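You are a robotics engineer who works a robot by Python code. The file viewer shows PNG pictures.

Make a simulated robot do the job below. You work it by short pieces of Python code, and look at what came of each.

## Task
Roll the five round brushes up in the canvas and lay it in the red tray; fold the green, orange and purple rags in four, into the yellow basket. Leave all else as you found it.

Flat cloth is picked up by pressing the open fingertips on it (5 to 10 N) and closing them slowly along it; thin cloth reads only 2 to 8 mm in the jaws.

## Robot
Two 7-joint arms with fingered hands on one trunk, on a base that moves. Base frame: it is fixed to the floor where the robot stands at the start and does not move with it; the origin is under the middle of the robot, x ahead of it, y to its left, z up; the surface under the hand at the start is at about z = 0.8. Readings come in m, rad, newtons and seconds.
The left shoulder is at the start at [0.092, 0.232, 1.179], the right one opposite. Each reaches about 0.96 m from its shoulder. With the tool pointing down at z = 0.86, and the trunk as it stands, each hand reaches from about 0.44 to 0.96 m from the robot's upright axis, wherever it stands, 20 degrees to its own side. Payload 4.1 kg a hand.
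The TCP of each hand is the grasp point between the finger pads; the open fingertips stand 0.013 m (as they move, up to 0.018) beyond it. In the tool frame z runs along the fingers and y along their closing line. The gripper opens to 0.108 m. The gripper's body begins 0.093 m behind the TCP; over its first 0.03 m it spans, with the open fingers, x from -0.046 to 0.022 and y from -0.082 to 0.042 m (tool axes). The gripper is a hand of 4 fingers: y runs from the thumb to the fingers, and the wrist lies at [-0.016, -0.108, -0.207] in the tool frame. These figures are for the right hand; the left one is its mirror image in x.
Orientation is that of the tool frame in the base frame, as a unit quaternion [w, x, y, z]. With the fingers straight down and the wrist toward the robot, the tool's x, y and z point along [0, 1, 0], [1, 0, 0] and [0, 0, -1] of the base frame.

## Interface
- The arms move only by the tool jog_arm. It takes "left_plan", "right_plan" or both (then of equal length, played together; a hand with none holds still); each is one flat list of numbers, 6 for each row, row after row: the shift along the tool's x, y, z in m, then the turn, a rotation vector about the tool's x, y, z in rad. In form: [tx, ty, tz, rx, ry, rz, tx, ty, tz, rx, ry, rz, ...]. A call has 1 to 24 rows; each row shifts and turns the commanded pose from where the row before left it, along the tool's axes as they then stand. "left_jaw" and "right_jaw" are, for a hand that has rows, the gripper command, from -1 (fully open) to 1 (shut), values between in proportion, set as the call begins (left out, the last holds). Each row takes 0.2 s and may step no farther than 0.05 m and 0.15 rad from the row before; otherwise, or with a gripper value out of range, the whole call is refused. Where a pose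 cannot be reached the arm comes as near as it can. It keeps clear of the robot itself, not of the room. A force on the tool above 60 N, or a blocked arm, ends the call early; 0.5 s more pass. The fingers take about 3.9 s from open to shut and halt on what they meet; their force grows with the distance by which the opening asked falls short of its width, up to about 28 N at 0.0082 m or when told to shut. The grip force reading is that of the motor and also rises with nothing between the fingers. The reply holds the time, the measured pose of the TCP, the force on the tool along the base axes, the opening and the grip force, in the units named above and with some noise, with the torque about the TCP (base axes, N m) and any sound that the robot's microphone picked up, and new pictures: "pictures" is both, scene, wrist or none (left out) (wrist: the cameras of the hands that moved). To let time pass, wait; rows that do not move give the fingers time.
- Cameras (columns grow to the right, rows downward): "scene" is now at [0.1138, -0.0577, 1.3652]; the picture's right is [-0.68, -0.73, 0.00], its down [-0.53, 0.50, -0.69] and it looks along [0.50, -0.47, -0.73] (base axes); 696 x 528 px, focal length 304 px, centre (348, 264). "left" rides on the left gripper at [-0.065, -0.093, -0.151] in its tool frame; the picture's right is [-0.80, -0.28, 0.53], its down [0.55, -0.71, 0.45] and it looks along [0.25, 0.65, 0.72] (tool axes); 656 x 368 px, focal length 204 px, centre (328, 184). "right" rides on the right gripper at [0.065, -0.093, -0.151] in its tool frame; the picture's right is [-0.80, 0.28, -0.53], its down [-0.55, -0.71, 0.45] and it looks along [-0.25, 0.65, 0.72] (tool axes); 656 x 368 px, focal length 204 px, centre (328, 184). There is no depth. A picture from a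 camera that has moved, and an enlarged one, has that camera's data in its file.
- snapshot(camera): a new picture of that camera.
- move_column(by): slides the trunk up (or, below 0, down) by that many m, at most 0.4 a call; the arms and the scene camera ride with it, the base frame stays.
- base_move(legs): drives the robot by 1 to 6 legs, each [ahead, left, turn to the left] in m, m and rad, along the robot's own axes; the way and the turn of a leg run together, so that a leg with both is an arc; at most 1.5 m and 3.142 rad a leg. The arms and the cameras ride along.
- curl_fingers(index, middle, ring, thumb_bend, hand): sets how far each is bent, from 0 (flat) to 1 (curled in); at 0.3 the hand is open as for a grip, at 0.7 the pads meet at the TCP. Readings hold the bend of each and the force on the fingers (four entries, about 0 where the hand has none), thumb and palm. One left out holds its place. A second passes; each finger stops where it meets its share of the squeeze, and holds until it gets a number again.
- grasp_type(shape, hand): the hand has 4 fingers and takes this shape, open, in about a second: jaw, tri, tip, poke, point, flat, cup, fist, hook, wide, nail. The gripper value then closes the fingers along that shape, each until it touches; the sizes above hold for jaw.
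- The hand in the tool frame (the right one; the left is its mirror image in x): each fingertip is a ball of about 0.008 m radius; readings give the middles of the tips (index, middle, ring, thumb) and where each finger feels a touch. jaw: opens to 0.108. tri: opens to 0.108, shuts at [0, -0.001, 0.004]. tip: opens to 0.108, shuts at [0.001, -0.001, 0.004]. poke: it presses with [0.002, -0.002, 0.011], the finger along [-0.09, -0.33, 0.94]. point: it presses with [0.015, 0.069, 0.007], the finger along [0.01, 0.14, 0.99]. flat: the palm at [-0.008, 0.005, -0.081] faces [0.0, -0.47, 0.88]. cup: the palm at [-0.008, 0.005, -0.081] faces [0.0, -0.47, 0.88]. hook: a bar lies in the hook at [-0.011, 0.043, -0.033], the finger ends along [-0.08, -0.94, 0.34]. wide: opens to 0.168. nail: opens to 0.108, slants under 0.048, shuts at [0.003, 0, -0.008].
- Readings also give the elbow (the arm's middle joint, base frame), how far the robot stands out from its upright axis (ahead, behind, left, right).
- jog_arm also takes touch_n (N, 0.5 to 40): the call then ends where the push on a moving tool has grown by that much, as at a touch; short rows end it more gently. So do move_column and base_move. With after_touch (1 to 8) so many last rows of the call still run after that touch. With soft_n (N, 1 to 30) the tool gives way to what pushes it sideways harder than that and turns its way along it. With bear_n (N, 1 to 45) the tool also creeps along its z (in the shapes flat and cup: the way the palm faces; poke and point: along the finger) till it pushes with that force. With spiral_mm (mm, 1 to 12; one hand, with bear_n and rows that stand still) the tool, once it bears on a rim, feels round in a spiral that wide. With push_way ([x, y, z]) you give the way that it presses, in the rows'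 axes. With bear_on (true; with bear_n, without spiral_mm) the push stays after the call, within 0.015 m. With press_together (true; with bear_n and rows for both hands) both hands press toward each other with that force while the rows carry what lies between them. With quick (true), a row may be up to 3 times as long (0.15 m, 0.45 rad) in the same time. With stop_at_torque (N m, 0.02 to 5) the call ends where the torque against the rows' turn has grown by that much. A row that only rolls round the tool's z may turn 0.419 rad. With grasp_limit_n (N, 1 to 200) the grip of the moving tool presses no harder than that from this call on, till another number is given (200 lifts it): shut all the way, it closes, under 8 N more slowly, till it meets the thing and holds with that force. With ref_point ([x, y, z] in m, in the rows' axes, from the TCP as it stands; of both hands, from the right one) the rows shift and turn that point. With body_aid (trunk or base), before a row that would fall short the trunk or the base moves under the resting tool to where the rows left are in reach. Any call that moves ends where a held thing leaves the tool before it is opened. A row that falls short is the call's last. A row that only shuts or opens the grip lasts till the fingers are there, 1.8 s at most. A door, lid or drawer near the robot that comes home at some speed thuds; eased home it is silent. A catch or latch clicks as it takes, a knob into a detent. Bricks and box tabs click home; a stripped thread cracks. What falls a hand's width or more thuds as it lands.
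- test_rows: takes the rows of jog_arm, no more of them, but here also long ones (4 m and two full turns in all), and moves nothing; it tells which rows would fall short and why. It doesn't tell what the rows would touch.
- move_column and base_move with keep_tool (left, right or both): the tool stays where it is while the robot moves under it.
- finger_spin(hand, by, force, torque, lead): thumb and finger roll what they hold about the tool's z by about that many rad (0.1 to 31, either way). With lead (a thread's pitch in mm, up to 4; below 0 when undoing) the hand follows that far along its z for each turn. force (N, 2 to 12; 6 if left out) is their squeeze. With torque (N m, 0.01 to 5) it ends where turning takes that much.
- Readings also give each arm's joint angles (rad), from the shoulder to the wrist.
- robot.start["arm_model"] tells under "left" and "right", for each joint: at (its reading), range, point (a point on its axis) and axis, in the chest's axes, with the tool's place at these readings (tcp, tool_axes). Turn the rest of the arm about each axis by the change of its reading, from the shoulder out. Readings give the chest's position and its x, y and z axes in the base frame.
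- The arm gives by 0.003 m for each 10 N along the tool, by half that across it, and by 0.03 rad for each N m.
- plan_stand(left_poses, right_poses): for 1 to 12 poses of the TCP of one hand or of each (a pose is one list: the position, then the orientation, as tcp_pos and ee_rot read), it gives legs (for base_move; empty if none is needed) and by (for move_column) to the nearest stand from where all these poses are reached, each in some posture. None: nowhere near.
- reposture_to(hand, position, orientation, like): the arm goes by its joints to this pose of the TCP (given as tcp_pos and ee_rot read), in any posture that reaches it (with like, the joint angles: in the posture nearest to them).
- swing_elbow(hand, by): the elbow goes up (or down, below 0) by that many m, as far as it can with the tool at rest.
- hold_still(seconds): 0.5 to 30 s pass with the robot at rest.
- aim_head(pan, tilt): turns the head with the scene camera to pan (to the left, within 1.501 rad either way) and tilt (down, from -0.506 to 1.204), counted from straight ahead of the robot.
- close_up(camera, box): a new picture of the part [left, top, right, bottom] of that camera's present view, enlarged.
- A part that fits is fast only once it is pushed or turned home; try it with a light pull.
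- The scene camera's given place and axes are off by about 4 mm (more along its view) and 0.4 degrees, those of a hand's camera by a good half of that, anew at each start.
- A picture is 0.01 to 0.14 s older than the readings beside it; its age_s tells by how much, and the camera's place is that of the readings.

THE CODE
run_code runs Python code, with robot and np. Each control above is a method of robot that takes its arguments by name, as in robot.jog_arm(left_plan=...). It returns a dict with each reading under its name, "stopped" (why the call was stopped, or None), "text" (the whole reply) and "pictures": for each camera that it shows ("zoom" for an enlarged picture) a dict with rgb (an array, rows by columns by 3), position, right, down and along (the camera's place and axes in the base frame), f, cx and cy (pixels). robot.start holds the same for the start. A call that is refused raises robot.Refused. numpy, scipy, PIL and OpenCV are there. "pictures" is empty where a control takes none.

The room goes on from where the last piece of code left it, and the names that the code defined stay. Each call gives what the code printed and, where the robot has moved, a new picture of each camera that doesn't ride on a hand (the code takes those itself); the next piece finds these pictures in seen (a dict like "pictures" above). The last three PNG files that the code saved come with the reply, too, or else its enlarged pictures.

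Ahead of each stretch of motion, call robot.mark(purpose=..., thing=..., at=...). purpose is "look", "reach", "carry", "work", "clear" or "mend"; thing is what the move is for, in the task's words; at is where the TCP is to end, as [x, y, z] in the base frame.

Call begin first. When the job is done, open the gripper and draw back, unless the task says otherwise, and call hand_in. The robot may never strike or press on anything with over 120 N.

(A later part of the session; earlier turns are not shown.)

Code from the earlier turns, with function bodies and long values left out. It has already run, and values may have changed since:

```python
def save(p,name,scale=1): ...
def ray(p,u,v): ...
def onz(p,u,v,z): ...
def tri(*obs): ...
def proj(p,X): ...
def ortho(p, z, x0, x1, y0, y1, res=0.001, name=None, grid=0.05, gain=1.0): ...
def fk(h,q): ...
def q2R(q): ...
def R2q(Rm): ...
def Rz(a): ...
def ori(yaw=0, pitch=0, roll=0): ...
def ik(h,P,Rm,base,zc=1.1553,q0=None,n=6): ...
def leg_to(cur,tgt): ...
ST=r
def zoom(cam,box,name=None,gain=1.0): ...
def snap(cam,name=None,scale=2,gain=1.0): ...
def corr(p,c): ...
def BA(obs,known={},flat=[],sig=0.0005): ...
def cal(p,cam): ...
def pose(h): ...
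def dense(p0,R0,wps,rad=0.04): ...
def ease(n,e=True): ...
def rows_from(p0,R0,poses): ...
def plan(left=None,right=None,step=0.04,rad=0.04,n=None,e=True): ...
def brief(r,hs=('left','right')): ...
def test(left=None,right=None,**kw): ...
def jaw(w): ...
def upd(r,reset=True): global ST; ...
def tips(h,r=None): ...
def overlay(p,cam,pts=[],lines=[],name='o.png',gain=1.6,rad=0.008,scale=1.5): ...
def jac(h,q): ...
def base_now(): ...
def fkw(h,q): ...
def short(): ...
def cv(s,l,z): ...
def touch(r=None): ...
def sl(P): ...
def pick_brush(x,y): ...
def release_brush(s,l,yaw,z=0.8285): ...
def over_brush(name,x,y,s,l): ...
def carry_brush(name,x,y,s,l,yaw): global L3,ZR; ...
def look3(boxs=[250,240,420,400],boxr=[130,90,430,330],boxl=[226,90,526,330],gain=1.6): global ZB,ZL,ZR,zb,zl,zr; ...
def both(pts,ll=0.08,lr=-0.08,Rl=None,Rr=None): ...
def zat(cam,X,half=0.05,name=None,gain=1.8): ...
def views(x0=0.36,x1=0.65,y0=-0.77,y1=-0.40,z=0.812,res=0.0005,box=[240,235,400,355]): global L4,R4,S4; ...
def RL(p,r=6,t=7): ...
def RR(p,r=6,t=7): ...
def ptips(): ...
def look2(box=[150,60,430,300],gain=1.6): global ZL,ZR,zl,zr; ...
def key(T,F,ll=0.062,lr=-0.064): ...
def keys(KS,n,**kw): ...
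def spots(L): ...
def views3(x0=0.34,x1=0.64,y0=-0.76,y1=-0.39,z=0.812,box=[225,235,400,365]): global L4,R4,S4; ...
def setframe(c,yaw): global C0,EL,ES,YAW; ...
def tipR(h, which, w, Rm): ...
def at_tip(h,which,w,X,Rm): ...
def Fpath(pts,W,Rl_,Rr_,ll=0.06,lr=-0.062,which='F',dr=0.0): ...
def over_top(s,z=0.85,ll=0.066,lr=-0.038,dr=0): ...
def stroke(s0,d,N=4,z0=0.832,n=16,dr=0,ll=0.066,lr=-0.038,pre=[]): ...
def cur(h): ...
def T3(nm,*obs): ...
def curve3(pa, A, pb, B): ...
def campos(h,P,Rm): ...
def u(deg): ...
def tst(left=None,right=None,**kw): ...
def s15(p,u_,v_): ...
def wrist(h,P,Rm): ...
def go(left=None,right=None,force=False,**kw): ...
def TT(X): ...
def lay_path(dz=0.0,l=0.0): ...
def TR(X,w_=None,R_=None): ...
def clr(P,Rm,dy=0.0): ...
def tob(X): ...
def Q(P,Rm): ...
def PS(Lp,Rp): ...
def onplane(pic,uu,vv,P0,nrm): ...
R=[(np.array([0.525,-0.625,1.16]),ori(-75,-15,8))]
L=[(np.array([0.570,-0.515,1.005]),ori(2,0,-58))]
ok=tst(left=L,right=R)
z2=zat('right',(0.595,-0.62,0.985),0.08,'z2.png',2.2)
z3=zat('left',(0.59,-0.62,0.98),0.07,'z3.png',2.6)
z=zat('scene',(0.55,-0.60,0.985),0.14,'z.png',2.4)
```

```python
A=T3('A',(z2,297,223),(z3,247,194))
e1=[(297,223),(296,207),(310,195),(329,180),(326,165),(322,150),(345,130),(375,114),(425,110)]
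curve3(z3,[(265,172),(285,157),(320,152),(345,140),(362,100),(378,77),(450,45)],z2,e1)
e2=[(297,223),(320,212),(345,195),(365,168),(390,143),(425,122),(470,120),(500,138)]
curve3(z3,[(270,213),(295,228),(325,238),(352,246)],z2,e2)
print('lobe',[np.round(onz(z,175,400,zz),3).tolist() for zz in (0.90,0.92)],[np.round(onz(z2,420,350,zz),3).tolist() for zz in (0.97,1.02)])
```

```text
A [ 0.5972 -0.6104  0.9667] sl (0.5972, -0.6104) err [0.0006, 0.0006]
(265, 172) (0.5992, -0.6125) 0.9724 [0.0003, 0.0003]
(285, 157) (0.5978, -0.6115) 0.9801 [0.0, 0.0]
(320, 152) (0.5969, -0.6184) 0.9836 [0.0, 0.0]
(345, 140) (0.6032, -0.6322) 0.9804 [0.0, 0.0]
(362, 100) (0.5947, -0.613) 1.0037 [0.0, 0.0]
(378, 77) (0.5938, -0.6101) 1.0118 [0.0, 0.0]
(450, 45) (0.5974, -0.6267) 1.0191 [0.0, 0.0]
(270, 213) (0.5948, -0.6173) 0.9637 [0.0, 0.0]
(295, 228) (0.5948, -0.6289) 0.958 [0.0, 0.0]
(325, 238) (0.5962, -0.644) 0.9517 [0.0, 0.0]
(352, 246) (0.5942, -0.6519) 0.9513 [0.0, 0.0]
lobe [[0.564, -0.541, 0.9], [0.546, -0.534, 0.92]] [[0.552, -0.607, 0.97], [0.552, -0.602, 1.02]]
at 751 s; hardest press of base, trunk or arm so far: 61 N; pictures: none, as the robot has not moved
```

```python
RL_=ori(-14,0,-60)
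d=RL_[:,2]
Pp=np.array([0.5965,-0.6335,0.9755])-0.004*d
L=[(np.array([0.600,-0.585,0.990]),RL_),(Pp,RL_)]
ok=tst(left=L)
if ok:
    robot.mark(purpose='reach',thing='purple rag',at=Pp.tolist())
    r=go(left=L,n=11)
    z2=zat('right',(0.595,-0.63,0.98),0.06,'z2.png',2.2)
    z3=zat('left',(0.595,-0.63,0.98),0.05,'z3.png',2.6)
```

```text
5 rows: ok
left p [0.599, -0.6304, 0.9768] F [2.3, 0.0, 2.1] w 0.0276 g 0.1 ff [0.0, 0.0, 0.0, 0.0, 0.0, 0.1] q [ 1.37  0.18 -1.46  1.08 -1.44  0.16 -2.17] el [0.403, -0.124, 1.139]
  > left joints allow a turn about the tool's z of: [0.0, 0.0]
  > hardest press of base, trunk or arm so far: 61 N
  > stops so far: 1
at 754 s; hardest press of base, trunk or arm so far: 61 N; pictures: scene, z2.png, z3.png
```

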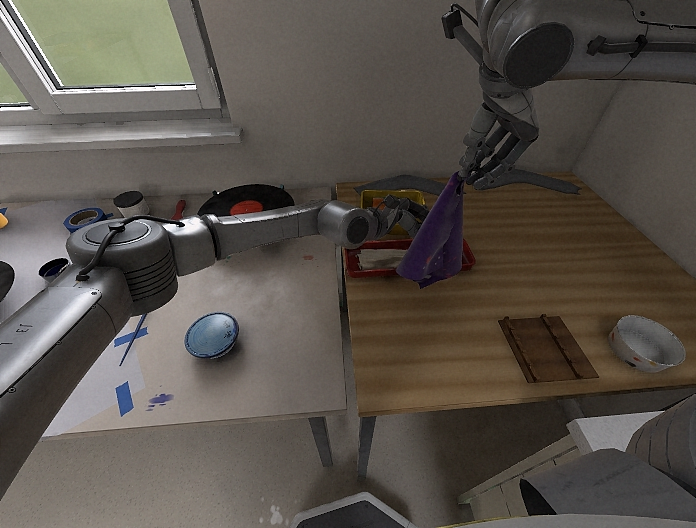

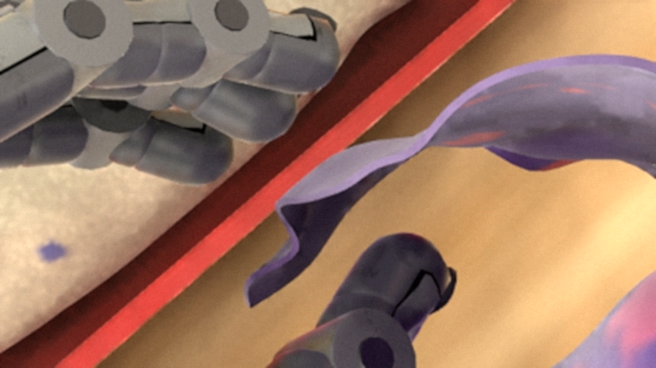

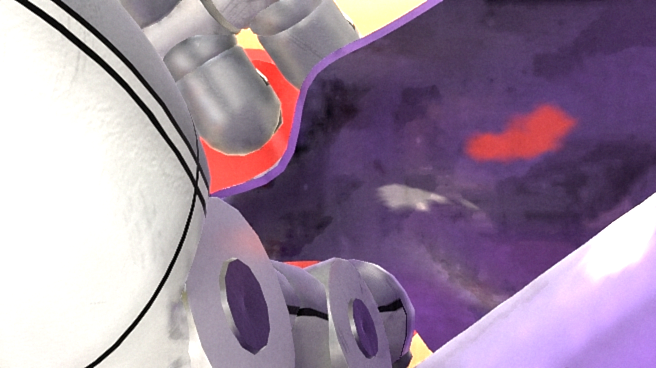

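```python
robot.mark(purpose='work',thing='purple rag',at=Pp.tolist())
r=upd(robot.jog_arm(left_plan=[0]*6*7,left_jaw=1,grasp_limit_n=15))
brief(r,['left'])
L=[(np.array([0.575,-0.56,1.01]),ori(-10,0,-45)),(np.array([0.50,-0.497,1.072]),ori(-6,2,-10))]
R=[(np.array([0.52,-0.65,1.125]),ori(-35,-13,16)),(np.array([0.50,-0.682,1.07]),ori(6,-8,24))]
PSs,n=plan(L,R,n=18)
print(np.round([np.linalg.norm(a[0]-b[0]) for a,b in zip(PSs['left'],PSs['right'])],3))
ok=tst(left=L,right=R)
if ok and r['left_gripper_force']>10:
    robot.mark(purpose='work',thing='purple rag',at=[0.50,-0.497,1.072])
    r=go(left=L,right=R,n=18)
```

```text
left p [0.5986, -0.6305, 0.9772] F [2.7, 0.2, 1.9] w 0.0 g 14.7 ff [0.0, 0.0, 0.1, 0.0, 0.0, 0.0] q [ 1.38  0.18 -1.46  1.08 -1.44  0.16 -2.16] el [0.403, -0.124, 1.141]
  > left joints allow a turn about the tool's z of: [0.0, 0.0]
  > hardest press of base, trunk or arm so far: 61 N
  > stops so far: 1
[0.191 0.181 0.172 0.166 0.16  0.156 0.153 0.151 0.149 0.148 0.149 0.151 0.155 0.16  0.167 0.175 0.181 0.185]
12 rows: ok
left p [0.4992, -0.4971, 1.0722] F [1.0, -0.7, -0.6] w 0.0 g 14.8 ff [0.0, 0.0, 0.0, 0.0, 0.0, 0.0] q [ 1.99  0.39 -1.54  1.69 -1.9   1.11 -1.41] el [0.381, -0.123, 1.393]
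right p [0.5005, -0.6819, 1.0707] F [-1.2, -1.0, -0.2] w 0.0 g 14.6 ff [0.1, 0.0, 0.0, 0.1, 0.0, 0.1] q [ 1.13  1.95 -1.22  2.35  1.68 -0.67  0.89] el [0.129, -0.944, 1.347]
  > left joints allow a turn about the tool's z of: [1.047, -5.934]
  > right joints allow a turn about the tool's z of: [2.269, -3.665]
  > hardest press of base, trunk or arm so far: 61 N
  > stops so far: 1
at 763 s; hardest press of base, trunk or arm so far: 61 N; pictures: scene
```

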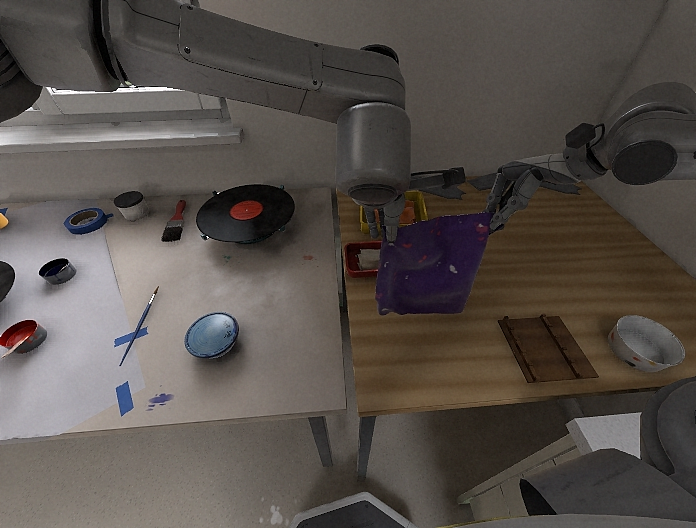

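```python
z=zat('scene',(0.495,-0.59,0.96),0.17,'z.png',2.2)
zl=zat('left',(0.50,-0.60,1.0),0.15,'z2.png',2.2)
zr=zat('right',(0.50,-0.57,1.0),0.15,'z3.png',2.2)
```

```text
at 763 s; hardest press of base, trunk or arm so far: 61 N; pictures: z.png, z2.png, z3.png
```

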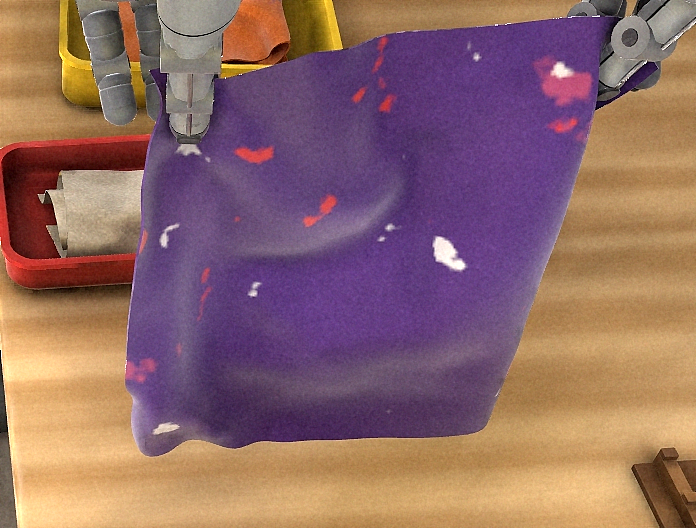

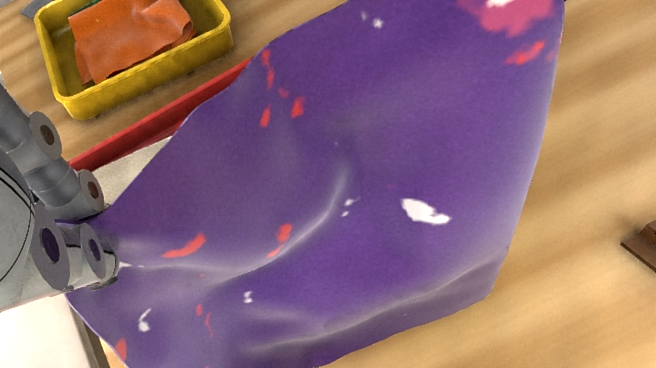

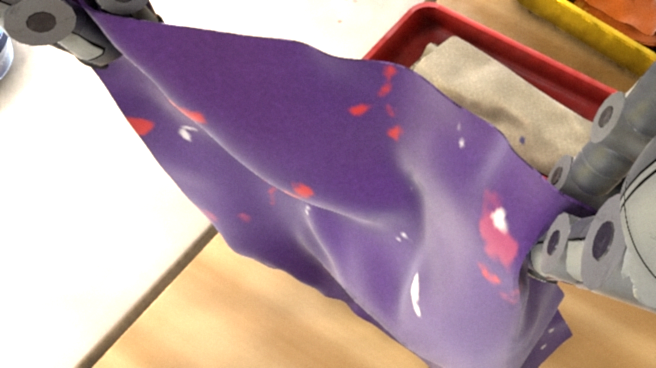

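```python
T3('redtop',(z,383,43),(zl,266,56),(zr,390,71))
T3('white',(z,448,252),(zl,425,211),(zr,416,293))
T3('pinkw',(z,562,70),(zr,499,219))
T3('wL',(z,168,236),(zl,144,321),(zr,186,134))
T3('botR',(z,486,430),(zl,487,297))
print('D',[np.round(onz(zr,572,337,zz),3).tolist() for zz in (0.84,0.85,0.86)])
pr=snap('right','r.png',1.5,1.8)
zr2=zat('right',(0.50,-0.66,0.90),0.10,'z3.png',2.2)
zs=zat('scene',(0.50,-0.685,1.06),0.05,'z.png',2.4)
```

```text
redtop [ 0.5287 -0.5955  1.0693] sl (0.5287, -0.5955) err [0.0005, 0.0009, 0.0005]
white [ 0.4764 -0.6271  0.9833] sl (0.4764, -0.6271) err [0.0002, 0.0016, 0.0014]
pinkw [ 0.4928 -0.6605  1.0754] sl (0.4928, -0.6605) err [0.0001, 0.0001]
wL [ 0.4927 -0.4949  0.9972] sl (0.4927, -0.4949) err [0.0001, 0.0004, 0.0004]
botR [ 0.4547 -0.6672  0.862 ] sl (0.4547, -0.6672) err [0.003, 0.003]
D [[0.522, -0.702, 0.84], [0.52, -0.702, 0.85], [0.518, -0.702, 0.86]]
at 763 s; hardest press of base, trunk or arm so far: 61 N; pictures: r.png, z3.png, z.png
```

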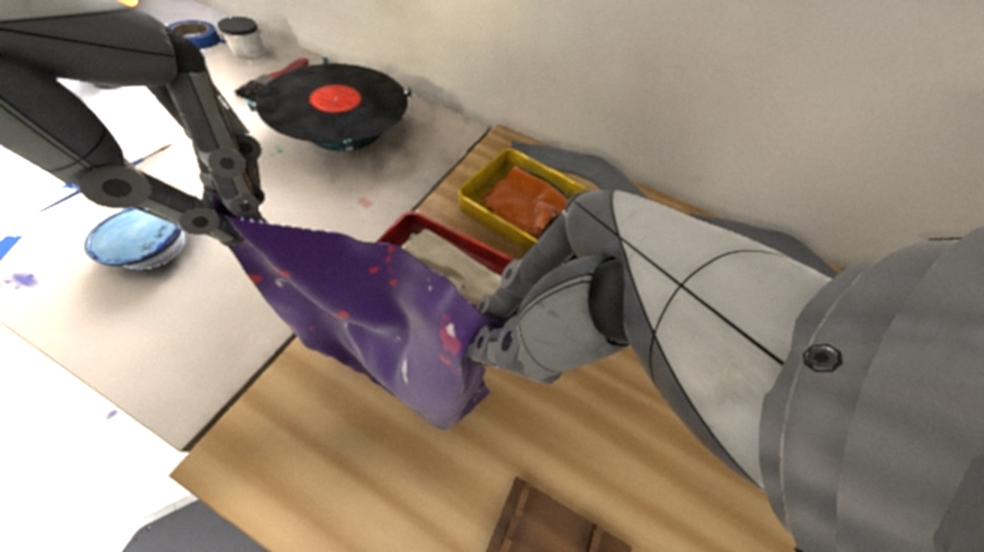

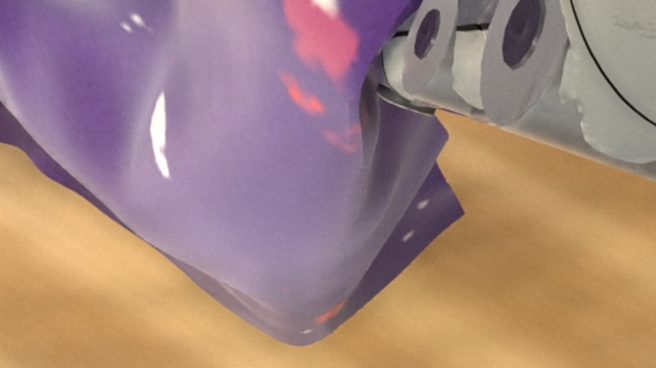

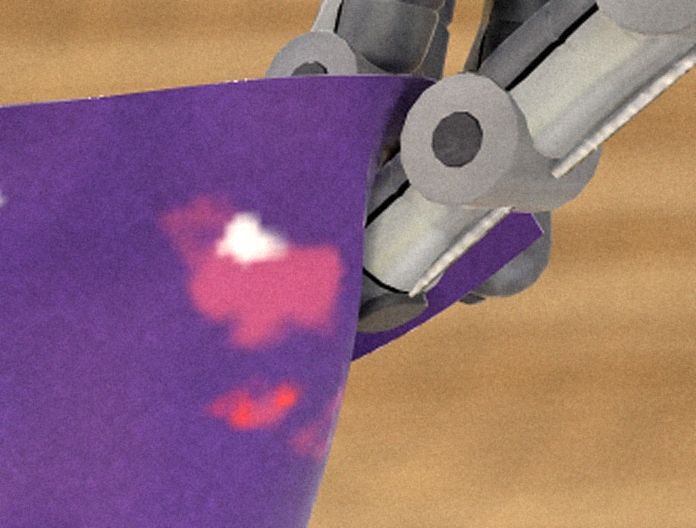

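```python
for pit,rol in [(-4,20),(-8,20),(-8,26),(-12,20)]:
    L=[(np.array([0.440,-0.484,1.040]),ori(-8,6,-8))]
    R=[(np.array([0.440,-0.683,1.038]),ori(14,pit,rol))]
    ok=tst(left=L,right=R)
    if ok: break
print(pit,rol)
if ok:
    robot.mark(purpose='work',thing='purple rag',at=[0.440,-0.683,1.038])
    r=go(left=L,right=R,n=10)
```

```text
2 rows: ok
-4 20
left p [0.4402, -0.4845, 1.0402] F [2.1, -0.7, 0.7] w 0.0 g 15.3 ff [0.0, 0.1, 0.0, 0.1, 0.0, 0.0] q [ 2.01  0.35 -1.56  1.92 -2.05  1.2  -1.16] el [0.379, -0.138, 1.397]
right p [0.4399, -0.6835, 1.0378] F [-2.1, -0.1, -0.4] w 0.0 g 14.9 ff [0.0, 0.0, 0.1, 0.0, 0.0, 0.0] q [ 1.02  2.08 -1.3   2.52  1.52 -0.48  0.79] el [0.085, -0.94, 1.366]
  > left joints allow a turn about the tool's z of: [1.047, -5.76]
  > right joints allow a turn about the tool's z of: [0.0, 0.0]
  > hardest press of base, trunk or arm so far: 61 N
  > stops so far: 1
at 766 s; hardest press of base, trunk or arm so far: 61 N; pictures: scene
```

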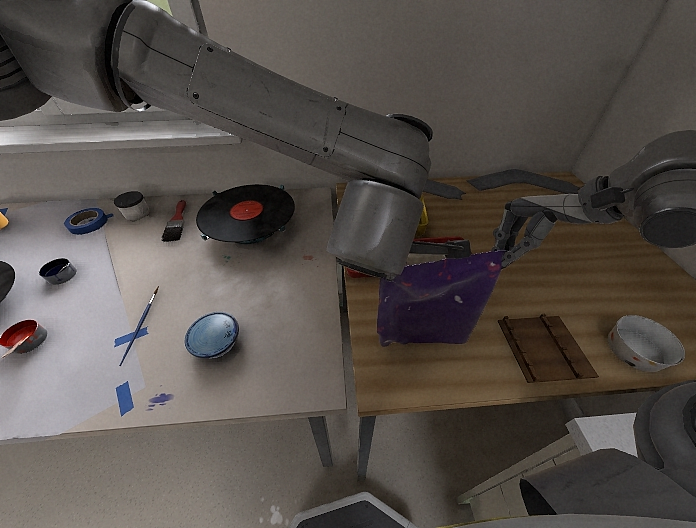

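```python
z=zat('scene',(0.44,-0.585,0.93),0.17,'z.png',2.2)
zl=zat('left',(0.44,-0.58,0.90),0.16,'z2.png',2.2)
zr=zat('right',(0.44,-0.60,0.90),0.16,'z3.png',2.2)
```

```text
at 767 s; hardest press of base, trunk or arm so far: 61 N; pictures: z.png, z2.png, z3.png
```

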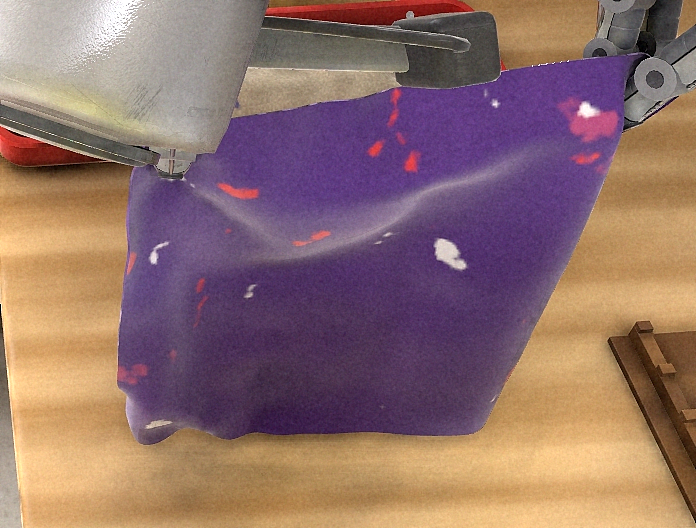

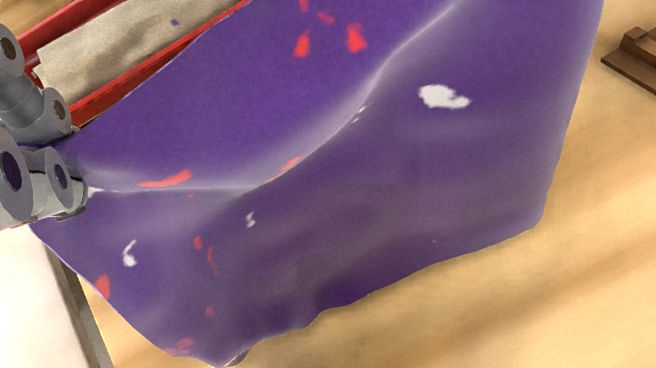

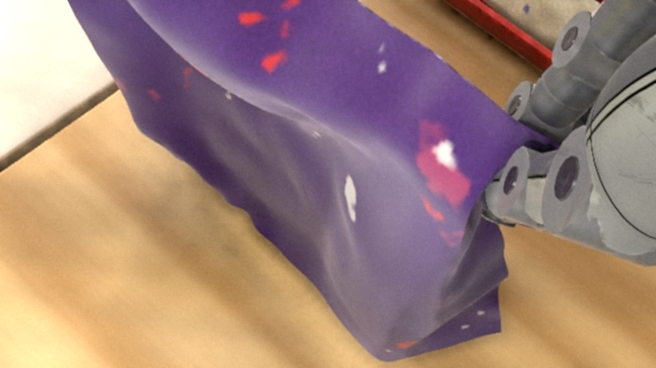

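```python
L=[(np.array([0.478,-0.472,1.018]),ori(-8,4,-8)),(np.array([0.56,-0.476,0.955]),ori(-8,0,-8)),(np.array([0.640,-0.485,0.90]),ori(-6,-2,-10))]
R=[(np.array([0.478,-0.671,1.016]),ori(12,-3,18)),(np.array([0.56,-0.675,0.955]),ori(10,-3,14)),(np.array([0.640,-0.684,0.901]),ori(8,-3,12))]
ok=tst(left=L,right=R)
if ok:
    robot.mark(purpose='work',thing='purple rag',at=[0.640,-0.684,0.901])
    r=go(left=L,right=R,n=17)
    ps=snap('scene')
    z=zat('scene',(0.53,-0.59,0.83),0.19,'z.png',2.0)
    ortho(ps,0.803,0.35,0.70,-0.80,-0.40,0.0005,'o.png',0.05,1.8)
    z2=zat('left',(0.52,-0.65,0.83),0.15,'z2.png',2.0)
```

```text
8 rows: ok
left p [0.6396, -0.4855, 0.8996] F [0.0, 0.5, 1.0] w 0.0 g 15.0 ff [0.0, 0.0, 0.0, 0.0, 0.1, 0.0] q [ 1.66  0.21 -1.67  1.12 -1.9   0.81 -1.82] el [0.413, -0.145, 1.242]
right p [0.6412, -0.6853, 0.9018] F [-1.2, -0.2, -0.5] w 0.0 g 14.9 ff [0.1, 0.0, 0.0, 0.0, 0.1, 0.1] q [ 1.    1.48 -1.41  1.94  1.02 -0.56  1.07] el [0.272, -0.917, 1.236]
  > left joints allow a turn about the tool's z of: [0.524, -1.047]
  > right joints allow a turn about the tool's z of: [2.443, -0.175]
  > hardest press of base, trunk or arm so far: 61 N
  > stops so far: 1
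at 772 s; hardest press of base, trunk or arm so far: 61 N; pictures: scene, z.png, o.png, z2.png
```

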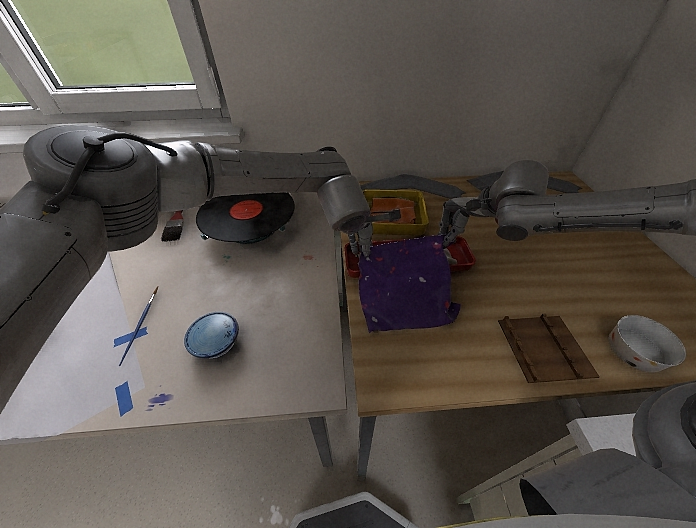

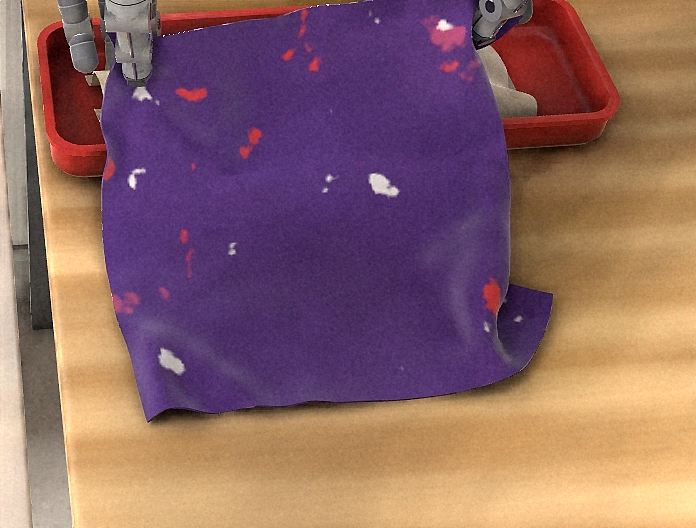

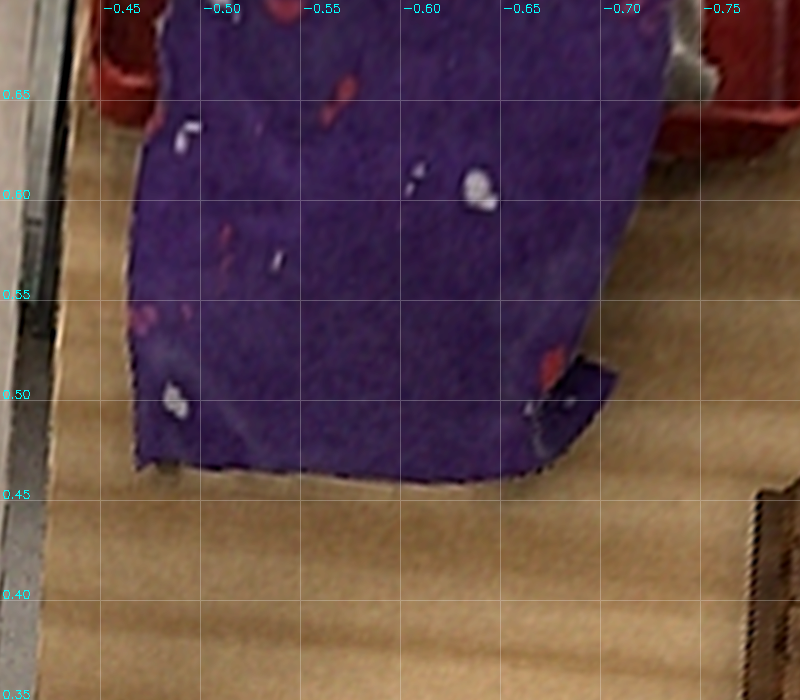

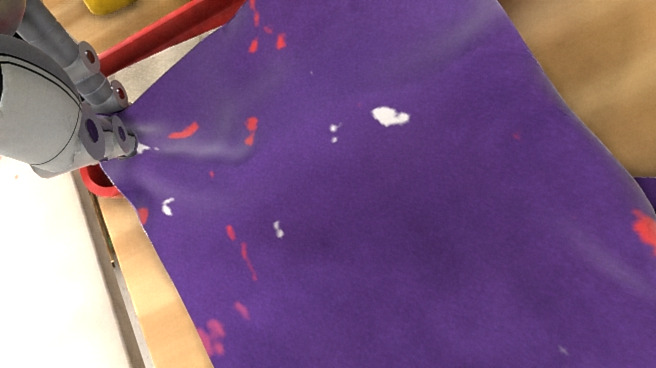

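```python
for pit,rol in [(-10,10),(-10,14),(-12,16),(-6,20)]:
    L=[(np.array([0.56,-0.484,0.975]),ori(-8,2,-8)),(np.array([0.48,-0.484,1.035]),ori(-8,5,-8)),(np.array([0.436,-0.484,1.036]),ori(-8,6,-8))]
    R=[(np.array([0.56,-0.683,0.977]),ori(10,-6,12)),(np.array([0.48,-0.683,1.037]),ori(14,pit,rol)),(np.array([0.436,-0.683,1.036]),ori(16,pit,rol))]
    ok=tst(left=L,right=R)
    if ok: break
print(pit,rol)
if ok:
    robot.mark(purpose='mend',thing='purple rag',at=[0.436,-0.683,1.036])
    r=go(left=L,right=R,n=18)
```

```text
8 rows: ok
-10 10
left p [0.4366, -0.4841, 1.036] F [0.9, 0.1, 1.3] w 0.0 g 15.7 ff [0.0, 0.0, 0.0, 0.1, 0.0, 0.0] q [ 2.02  0.35 -1.57  1.93 -2.06  1.2  -1.13] el [0.379, -0.141, 1.397]
right p [0.4372, -0.6823, 1.0368] F [-0.7, -0.8, -0.9] w 0.0 g 15.0 ff [0.0, 0.0, 0.0, 0.0, 0.0, 0.0] q [ 0.48  2.05 -0.66  2.52  1.48 -0.66  0.86] el [0.114, -0.932, 1.379]
  > left joints allow a turn about the tool's z of: [1.047, -5.76]
  > right joints allow a turn about the tool's z of: [0.0, -3.84]
  > hardest press of base, trunk or arm so far: 61 N
  > stops so far: 1
at 776 s; hardest press of base, trunk or arm so far: 61 N; pictures: scene
```

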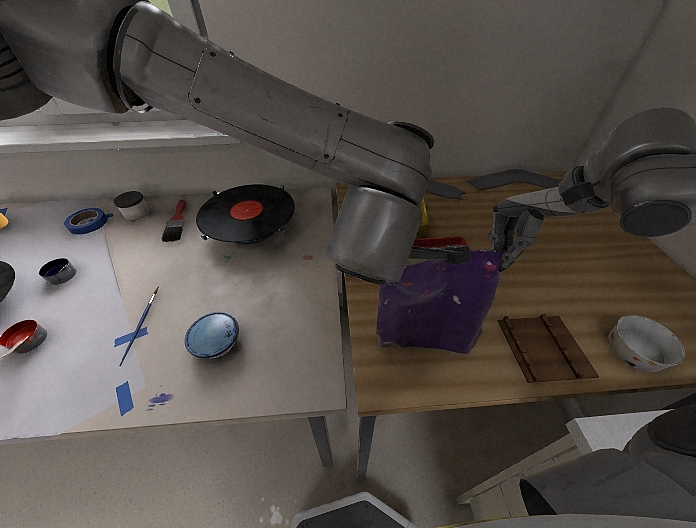

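```python
z=zat('scene',(0.44,-0.585,0.93),0.17,'z.png',2.2)
zl=zat('left',(0.44,-0.58,0.90),0.17,'z2.png',2.2)
zr=zat('right',(0.44,-0.63,0.88),0.14,'z3.png',2.2)
```

```text
at 778 s; hardest press of base, trunk or arm so far: 61 N; pictures: z.png, z2.png, z3.png
```

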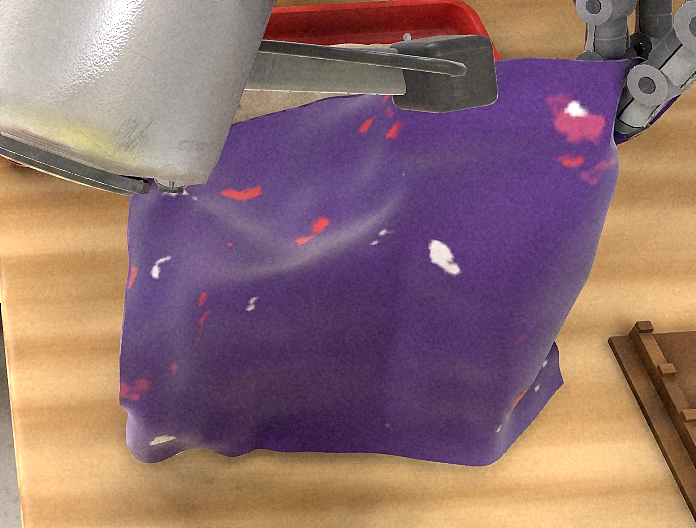

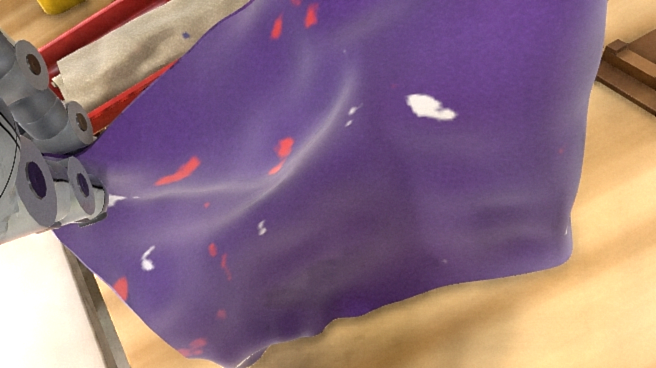

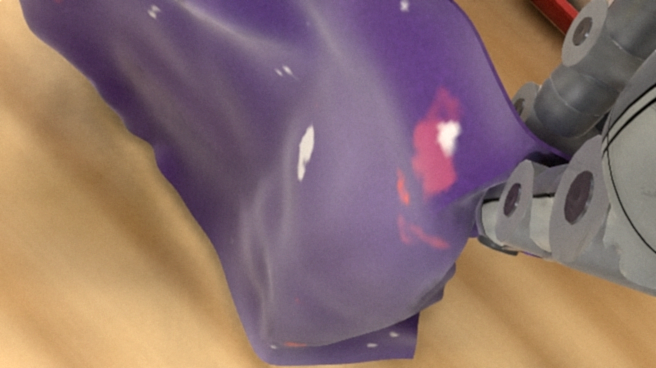

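```python
T3('D',(z,564,383),(zr,414,358))
T3('foldbot',(z,492,465),(zr,265,362),(zl,570,260))
T3('dot',(z,388,425),(zl,444,261))
T3('wB',(z,160,440),(zl,240,361))
```

```text
D [ 0.414  -0.7105  0.8415] sl (0.414, -0.7105) err [0.0038, 0.0038]
foldbot [ 0.3747 -0.6587  0.8317] sl (0.3747, -0.6587) err [0.0013, 0.0022, 0.003]
dot [ 0.3964 -0.6077  0.8489] sl (0.3964, -0.6077) err [0.0001, 0.0001]
wB [ 0.4084 -0.4901  0.8438] sl (0.4084, -0.4901) err [0.0013, 0.0013]
at 778 s; hardest press of base, trunk or arm so far: 61 N; pictures: none, as the robot has not moved
```

```python
L=[(np.array([0.446,-0.484,0.998]),ori(-8,5,-8)),(np.array([0.50,-0.484,0.972]),ori(-8,3,-8)),(np.array([0.57,-0.485,0.935]),ori(-8,0,-8)),(np.array([0.636,-0.486,0.90]),ori(-6,-2,-10))]
R=[(np.array([0.446,-0.683,0.997]),ori(16,-9,10)),(np.array([0.50,-0.683,0.972]),ori(13,-6,6)),(np.array([0.57,-0.684,0.935]),ori(10,-3,3)),(np.array([0.636,-0.685,0.901]),ori(8,-2,2))]
ok=tst(left=L,right=R)
if ok:
    robot.mark(purpose='work',thing='purple rag',at=[0.636,-0.685,0.901])
    r=go(left=L,right=R,n=19,rad=0.02)
    ps=snap('scene')
    z=zat('scene',(0.53,-0.59,0.83),0.19,'z.png',2.0)
    ortho(ps,0.803,0.35,0.70,-0.80,-0.40,0.0005,'o.png',0.05,1.8)
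    z2=zat('left',(0.52,-0.65,0.83),0.15,'z2.png',2.0)
```

```text
8 rows: ok
left p [0.6358, -0.4866, 0.9004] F [-0.4, -0.2, 0.4] w 0.0 g 15.2 ff [0.1, 0.0, 0.0, 0.0, 0.0, 0.1] q [ 1.67  0.21 -1.69  1.13 -1.9   0.8  -1.79] el [0.413, -0.147, 1.248]
right p [0.6347, -0.6851, 0.9006] F [-0.5, -0.5, -0.3] w 0.0 g 15.5 ff [0.1, 0.0, 0.1, 0.1, 0.0, 0.0] q [ 0.58  1.32 -0.81  2.    0.85 -0.98  0.92] el [0.255, -0.918, 1.143]
  > left joints allow a turn about the tool's z of: [0.524, -1.047]
  > right joints allow a turn about the tool's z of: [2.269, -3.491]
  > hardest press of base, trunk or arm so far: 61 N
  > stops so far: 1
at 782 s; hardest press of base, trunk or arm so far: 61 N; pictures: scene, z.png, o.png, z2.png
```

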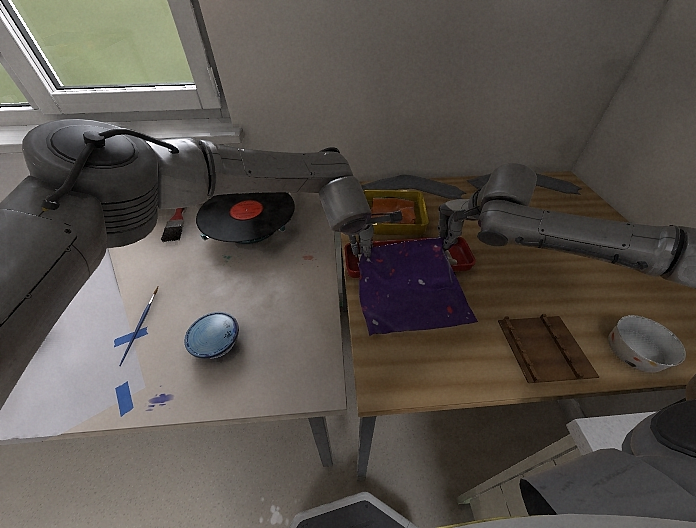

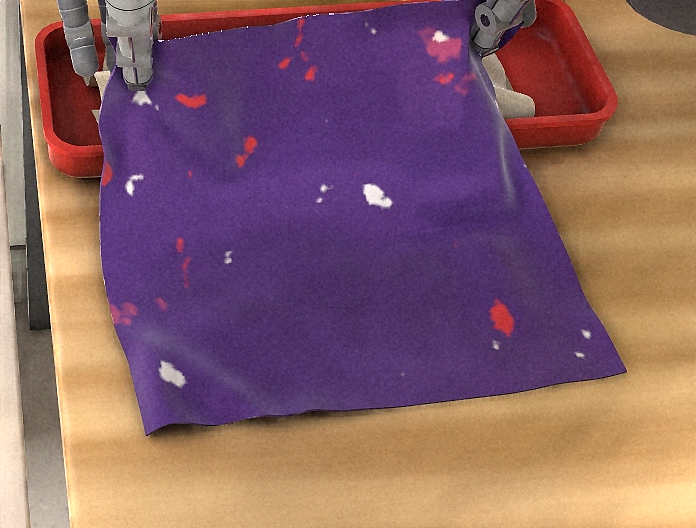

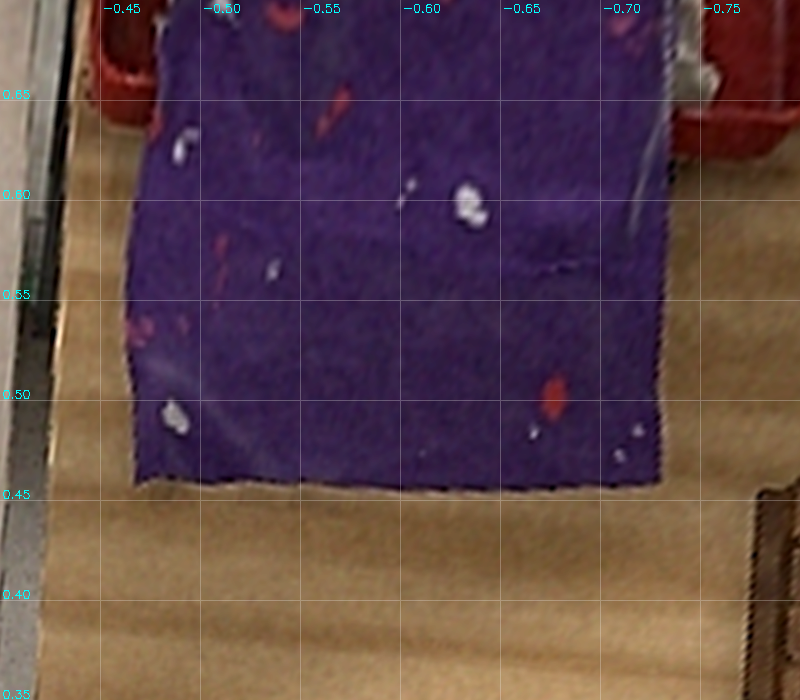

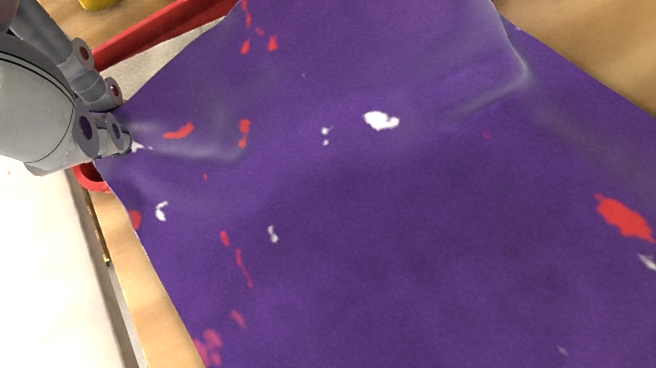

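```python
L=[(np.array([0.598,-0.487,0.897]),ori(-6,-2,-10)),(np.array([0.548,-0.490,0.876]),ori(-6,0,-10)),(np.array([0.512,-0.492,0.845]),ori(-5,4,-8))]
R=[(np.array([0.598,-0.689,0.897]),ori(8,-2,2)),(np.array([0.548,-0.694,0.876]),ori(6,0,3)),(np.array([0.512,-0.697,0.846]),ori(5,2,4))]
ok=tst(left=L,right=R)
print(wrist('right',*R[-1]))
if ok:
    robot.mark(purpose='work',thing='purple rag',at=[0.512,-0.697,0.846])
    r=go(left=L,right=R,n=12)
    z=zat('scene',(0.52,-0.60,0.82),0.17,'z.png',2.0)
    z2=zat('right',(0.52,-0.52,0.82),0.11,'z2.png',2.0)
    z3=zat('left',(0.52,-0.68,0.82),0.12,'z3.png',2.0)
```

```text
5 rows: ok
[ 0.4    -0.7373  1.0475]
left p [0.5122, -0.4923, 0.8458] F [0.7, 0.7, 1.6] w 0.0 g 15.0 ff [0.1, 0.0, 0.0, 0.1, 0.0, 0.0] q [ 1.7   0.14 -1.78  1.57 -2.34  1.04 -1.13] el [0.41, -0.173, 1.249]
right p [0.5115, -0.6977, 0.846] F [1.4, 1.0, -0.2] w 0.0 g 15.1 ff [0.1, 0.0, 0.1, 0.1, 0.1, 0.0] q [ 0.12  1.43 -0.71  2.25  0.4  -0.83  1.28] el [0.155, -0.956, 1.143]
  > left joints allow a turn about the tool's z of: [2.269, -1.92]
  > right joints allow a turn about the tool's z of: [1.92, -0.524]
  > hardest press of base, trunk or arm so far: 61 N
  > stops so far: 1
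at 785 s; hardest press of base, trunk or arm so far: 61 N; pictures: scene, z.png, z2.png, z3.png
```

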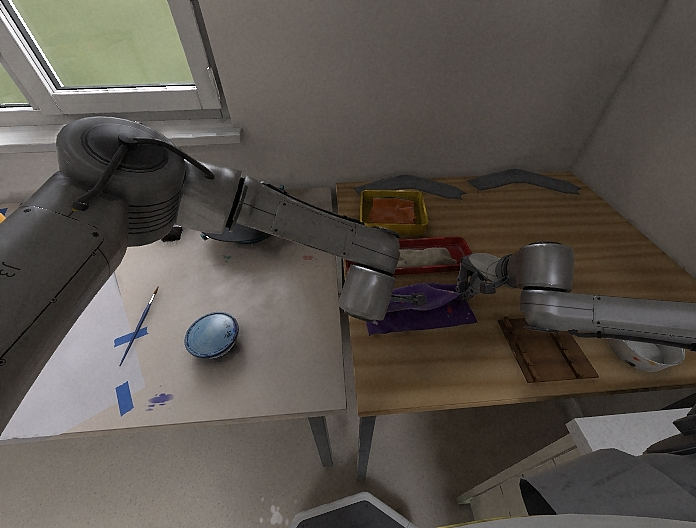

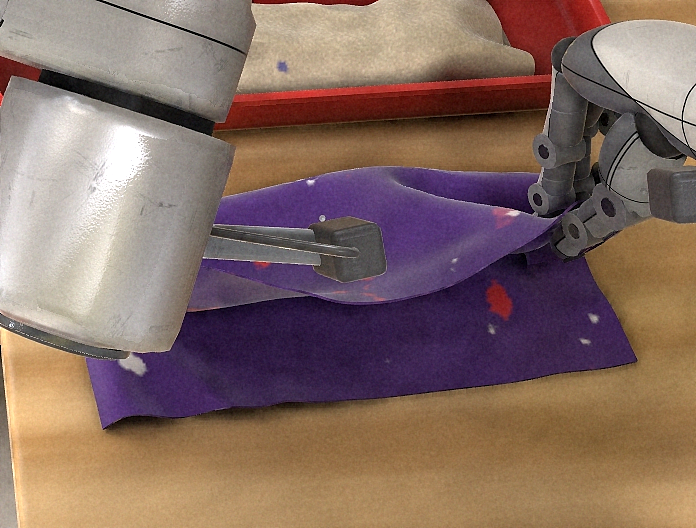

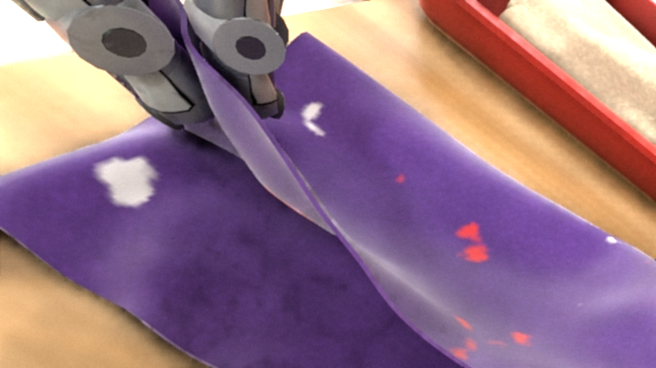

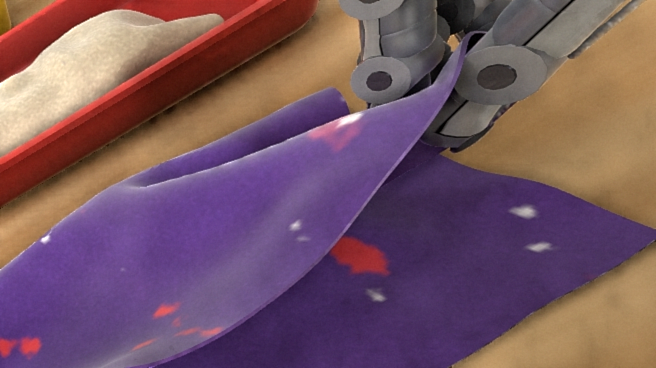

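```python
print('foldL',onz(z2,305,33,0.811),'foldR',onz(z3,335,88,0.811),onz(z,535,173,0.811),onz(z,450,171,0.811),onz(z,230,196,0.812))
T3('w',(z,310,181),(z2,611,240),(z3,45,239))
T3('redtop',(z,373,297),(z3,200,333),(z2,462,352))
T3('pink',(z,505,214),(z3,335,130))
print('BL',onz(z,103,430,0.804),'BR',onz(z,637,360,0.804))
```

```text
foldL [ 0.5782 -0.4507  0.811 ] foldR [ 0.5656 -0.7317  0.811 ] [ 0.5716 -0.7179  0.811 ] [ 0.5793 -0.674   0.811 ] [ 0.5784 -0.5544  0.812 ]
w [ 0.5748 -0.5951  0.8203] sl (0.5748, -0.5951) err [0.0008, 0.0002, 0.0008]
redtop [ 0.4866 -0.5972  0.8402] sl (0.4866, -0.5972) err [0.0008, 0.0008, 0.0002]
pink [ 0.5137 -0.668   0.8556] sl (0.5137, -0.668) err [0.001, 0.001]
BL [ 0.4569 -0.4644  0.804 ] BR [ 0.4581 -0.7253  0.804 ]
at 785 s; hardest press of base, trunk or arm so far: 61 N; pictures: none, as the robot has not moved
```

```python
L=[(np.array([0.494,-0.491,0.829]),ori(-4,8,-8))]
R=[(np.array([0.503,-0.696,0.831]),ori(4,4,6))]
ok=tst(left=L,right=R)
if ok:
    robot.mark(purpose='work',thing='purple rag',at=[0.503,-0.696,0.831])
    r=go(left=L,right=R,n=4,quiet=True)
    a={}
    for h in ('left','right'):
        p,Rm=cur(h)
        ts=[0,0,0.03,0.15,0.35,0.58,0.8,0.95,1]
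        a[h+'_plan']=rows_from(p,Rm,[(p+np.array([-0.026,0,0.002])*t,Rm) for t in ts])
    robot.mark(purpose='clear',thing='purple rag',at=[0.477,-0.696,0.833])
    r=upd(robot.jog_arm(**a,left_jaw=jaw(0.042),right_jaw=jaw(0.042)))
    brief(r)
    z=zat('scene',(0.51,-0.60,0.82),0.17,'z.png',2.0)
    z2=zat('right',(0.49,-0.52,0.82),0.11,'z2.png',2.0)
    z3=zat('left',(0.49,-0.68,0.82),0.12,'z3.png',2.0)
```

```text
1 rows: ok
left p [0.4675, -0.4909, 0.8305] F [1.0, -0.5, 0.2] w 0.0425 g 0.0 ff [0.0, 0.0, 0.1, 0.0, 0.1, 0.0] q [ 1.68  0.09 -1.8   1.71 -2.48  1.21 -0.95] el [0.407, -0.19, 1.234]
right p [0.4772, -0.6949, 0.833] F [2.0, 0.5, -0.7] w 0.0418 g 0.0 ff [0.0, 0.0, 0.1, 0.0, 0.0, 0.0] q [-0.08  1.41 -0.62  2.28  0.21 -0.77  1.38] el [0.116, -0.961, 1.131]
  > left joints allow a turn about the tool's z of: [2.269, -5.585]
  > right joints allow a turn about the tool's z of: [1.745, -0.698]
  > hardest press of base, trunk or arm so far: 61 N
  > stops so far: 1
at 790 s; hardest press of base, trunk or arm so far: 61 N; pictures: scene, z.png, z2.png, z3.png
```

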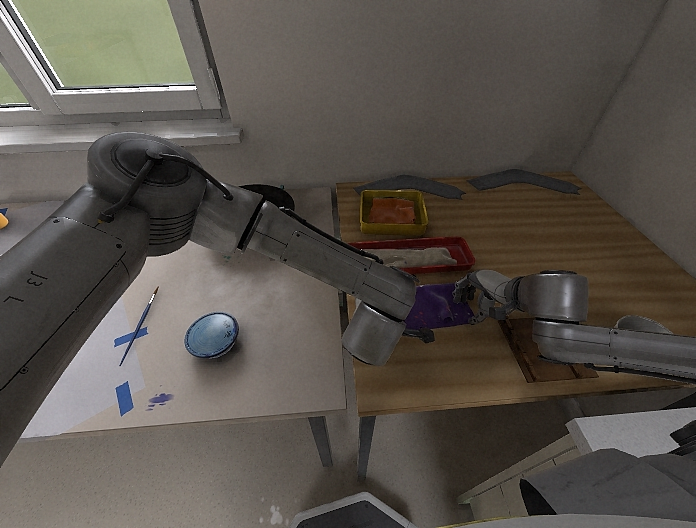

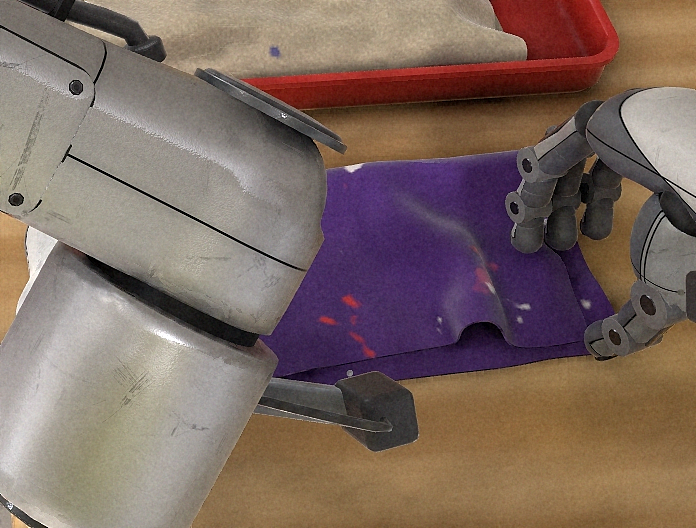

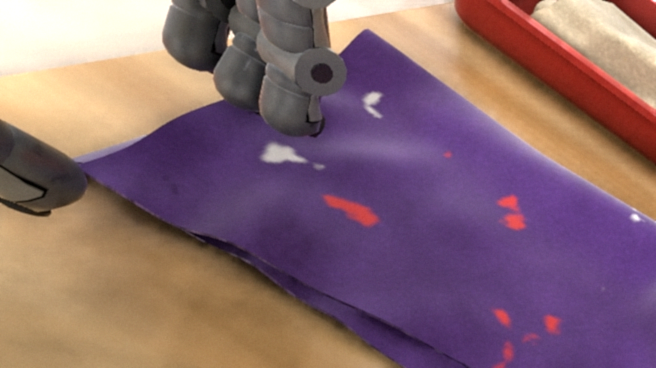

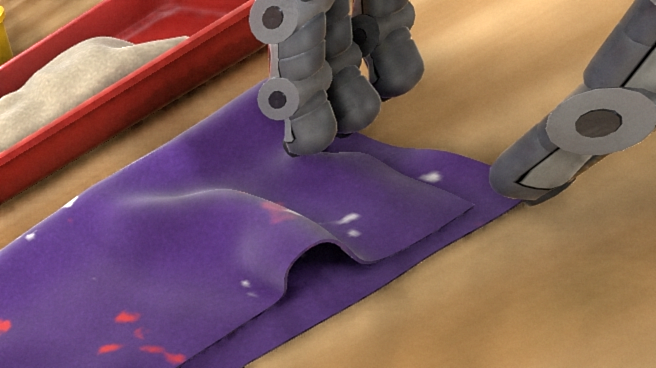

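```python
setframe((0.880,-0.619),-9.3)
def shoulder(h,base,zc):
    B=Rz(base[2]); s=np.array([0.087,0.234 if h=='left' else -0.234,0.024])
    return B@(s+np.array([0.005,-0.003,0]))+np.array([base[0],base[1],zc])
def best(h,P,Rm,base,zc,q0=None):
    o=ik(h,P,Rm,base,zc,q0,n=4)[0]; return o
for base,zc in [((-0.005,-0.385,-0.15),1.11),((-0.005,-0.385,-0.15),1.16),((-0.015,-0.40,-0.12),1.11)]:
    print('stand',base,zc)
    for s,zz in [(-0.11,0.94),(-0.04,0.878),(0.03,0.864)]:
        out=[]
        for h,sg in (('left',1),('right',-1)):
            res=None
            for pit in range(-15,50,5):
                Rm=ori(-9.3,pit,-sg*(28 if h=='left' else 18)); P=cv(s,sg*0.035,zz)
                dd=np.linalg.norm(wrist(h,P,Rm)-shoulder(h,base,zc))
                if dd<0.712: res=(pit,round(dd,3));break
            out.append(res)
        print('  ',s,out)
o=best('left',cv(0.03,0.035,0.864),ori(-9.3,30,-28),(-0.005,-0.385,-0.15),1.11,ST['left_joint angles']);print(o)
o=best('right',cv(0.03,-0.035,0.864),ori(-9.3,20,18),(-0.005,-0.385,-0.15),1.11,ST['right_joint angles']);print(o)
o=best('right',cv(0.044,-0.004,0.85),ori(-9.3,17,3),(-0.0373,-0.3581,0.117),1.209,ST['right_joint angles']);print('ref',o,np.linalg.norm(wrist('right',cv(0.044,-0.004,0.85),ori(-9.3,17,3))-shoulder('right',(-0.0373,-0.3581,0.117),1.209)))
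```

```text
stand (-0.005, -0.385, -0.15) 1.11
   -0.11 [(-15, np.float64(0.676)), (-15, np.float64(0.653))]
   -0.04 [(0, np.float64(0.701)), (-10, np.float64(0.706))]
   0.03 [(35, np.float64(0.711)), (15, np.float64(0.702))]
stand (-0.005, -0.385, -0.15) 1.16
   -0.11 [(-15, np.float64(0.677)), (-15, np.float64(0.653))]
   -0.04 [(0, np.float64(0.708)), (-10, np.float64(0.711))]
   0.03 [None, (15, np.float64(0.712))]
stand (-0.015, -0.4, -0.12) 1.11
   -0.11 [(-15, np.float64(0.686)), (-15, np.float64(0.654))]
   -0.04 [(0, np.float64(0.711)), (-10, np.float64(0.707))]
   0.03 [None, (15, np.float64(0.703))]
(np.float64(0.0066), np.float64(0.005), array([ 1.21,  0.1 , -0.98,  0.51,  0.24, -0.21,  1.33]), array([ 0.46, -0.28,  0.99]))
(np.float64(0.0004), np.float64(0.0), array([ 1.14,  0.47, -0.93,  0.91,  0.68, -0.58,  0.89]), array([ 0.38, -0.76,  1.  ]))
ref (np.float64(0.0011), np.float64(0.001), array([ 1.02,  0.56, -0.99,  0.65,  0.47, -0.54,  1.01]), array([ 0.42, -0.66,  1.07])) 0.7111762276094683
at 790 s; hardest press of base, trunk or arm so far: 61 N; pictures: none, as the robot has not moved
```

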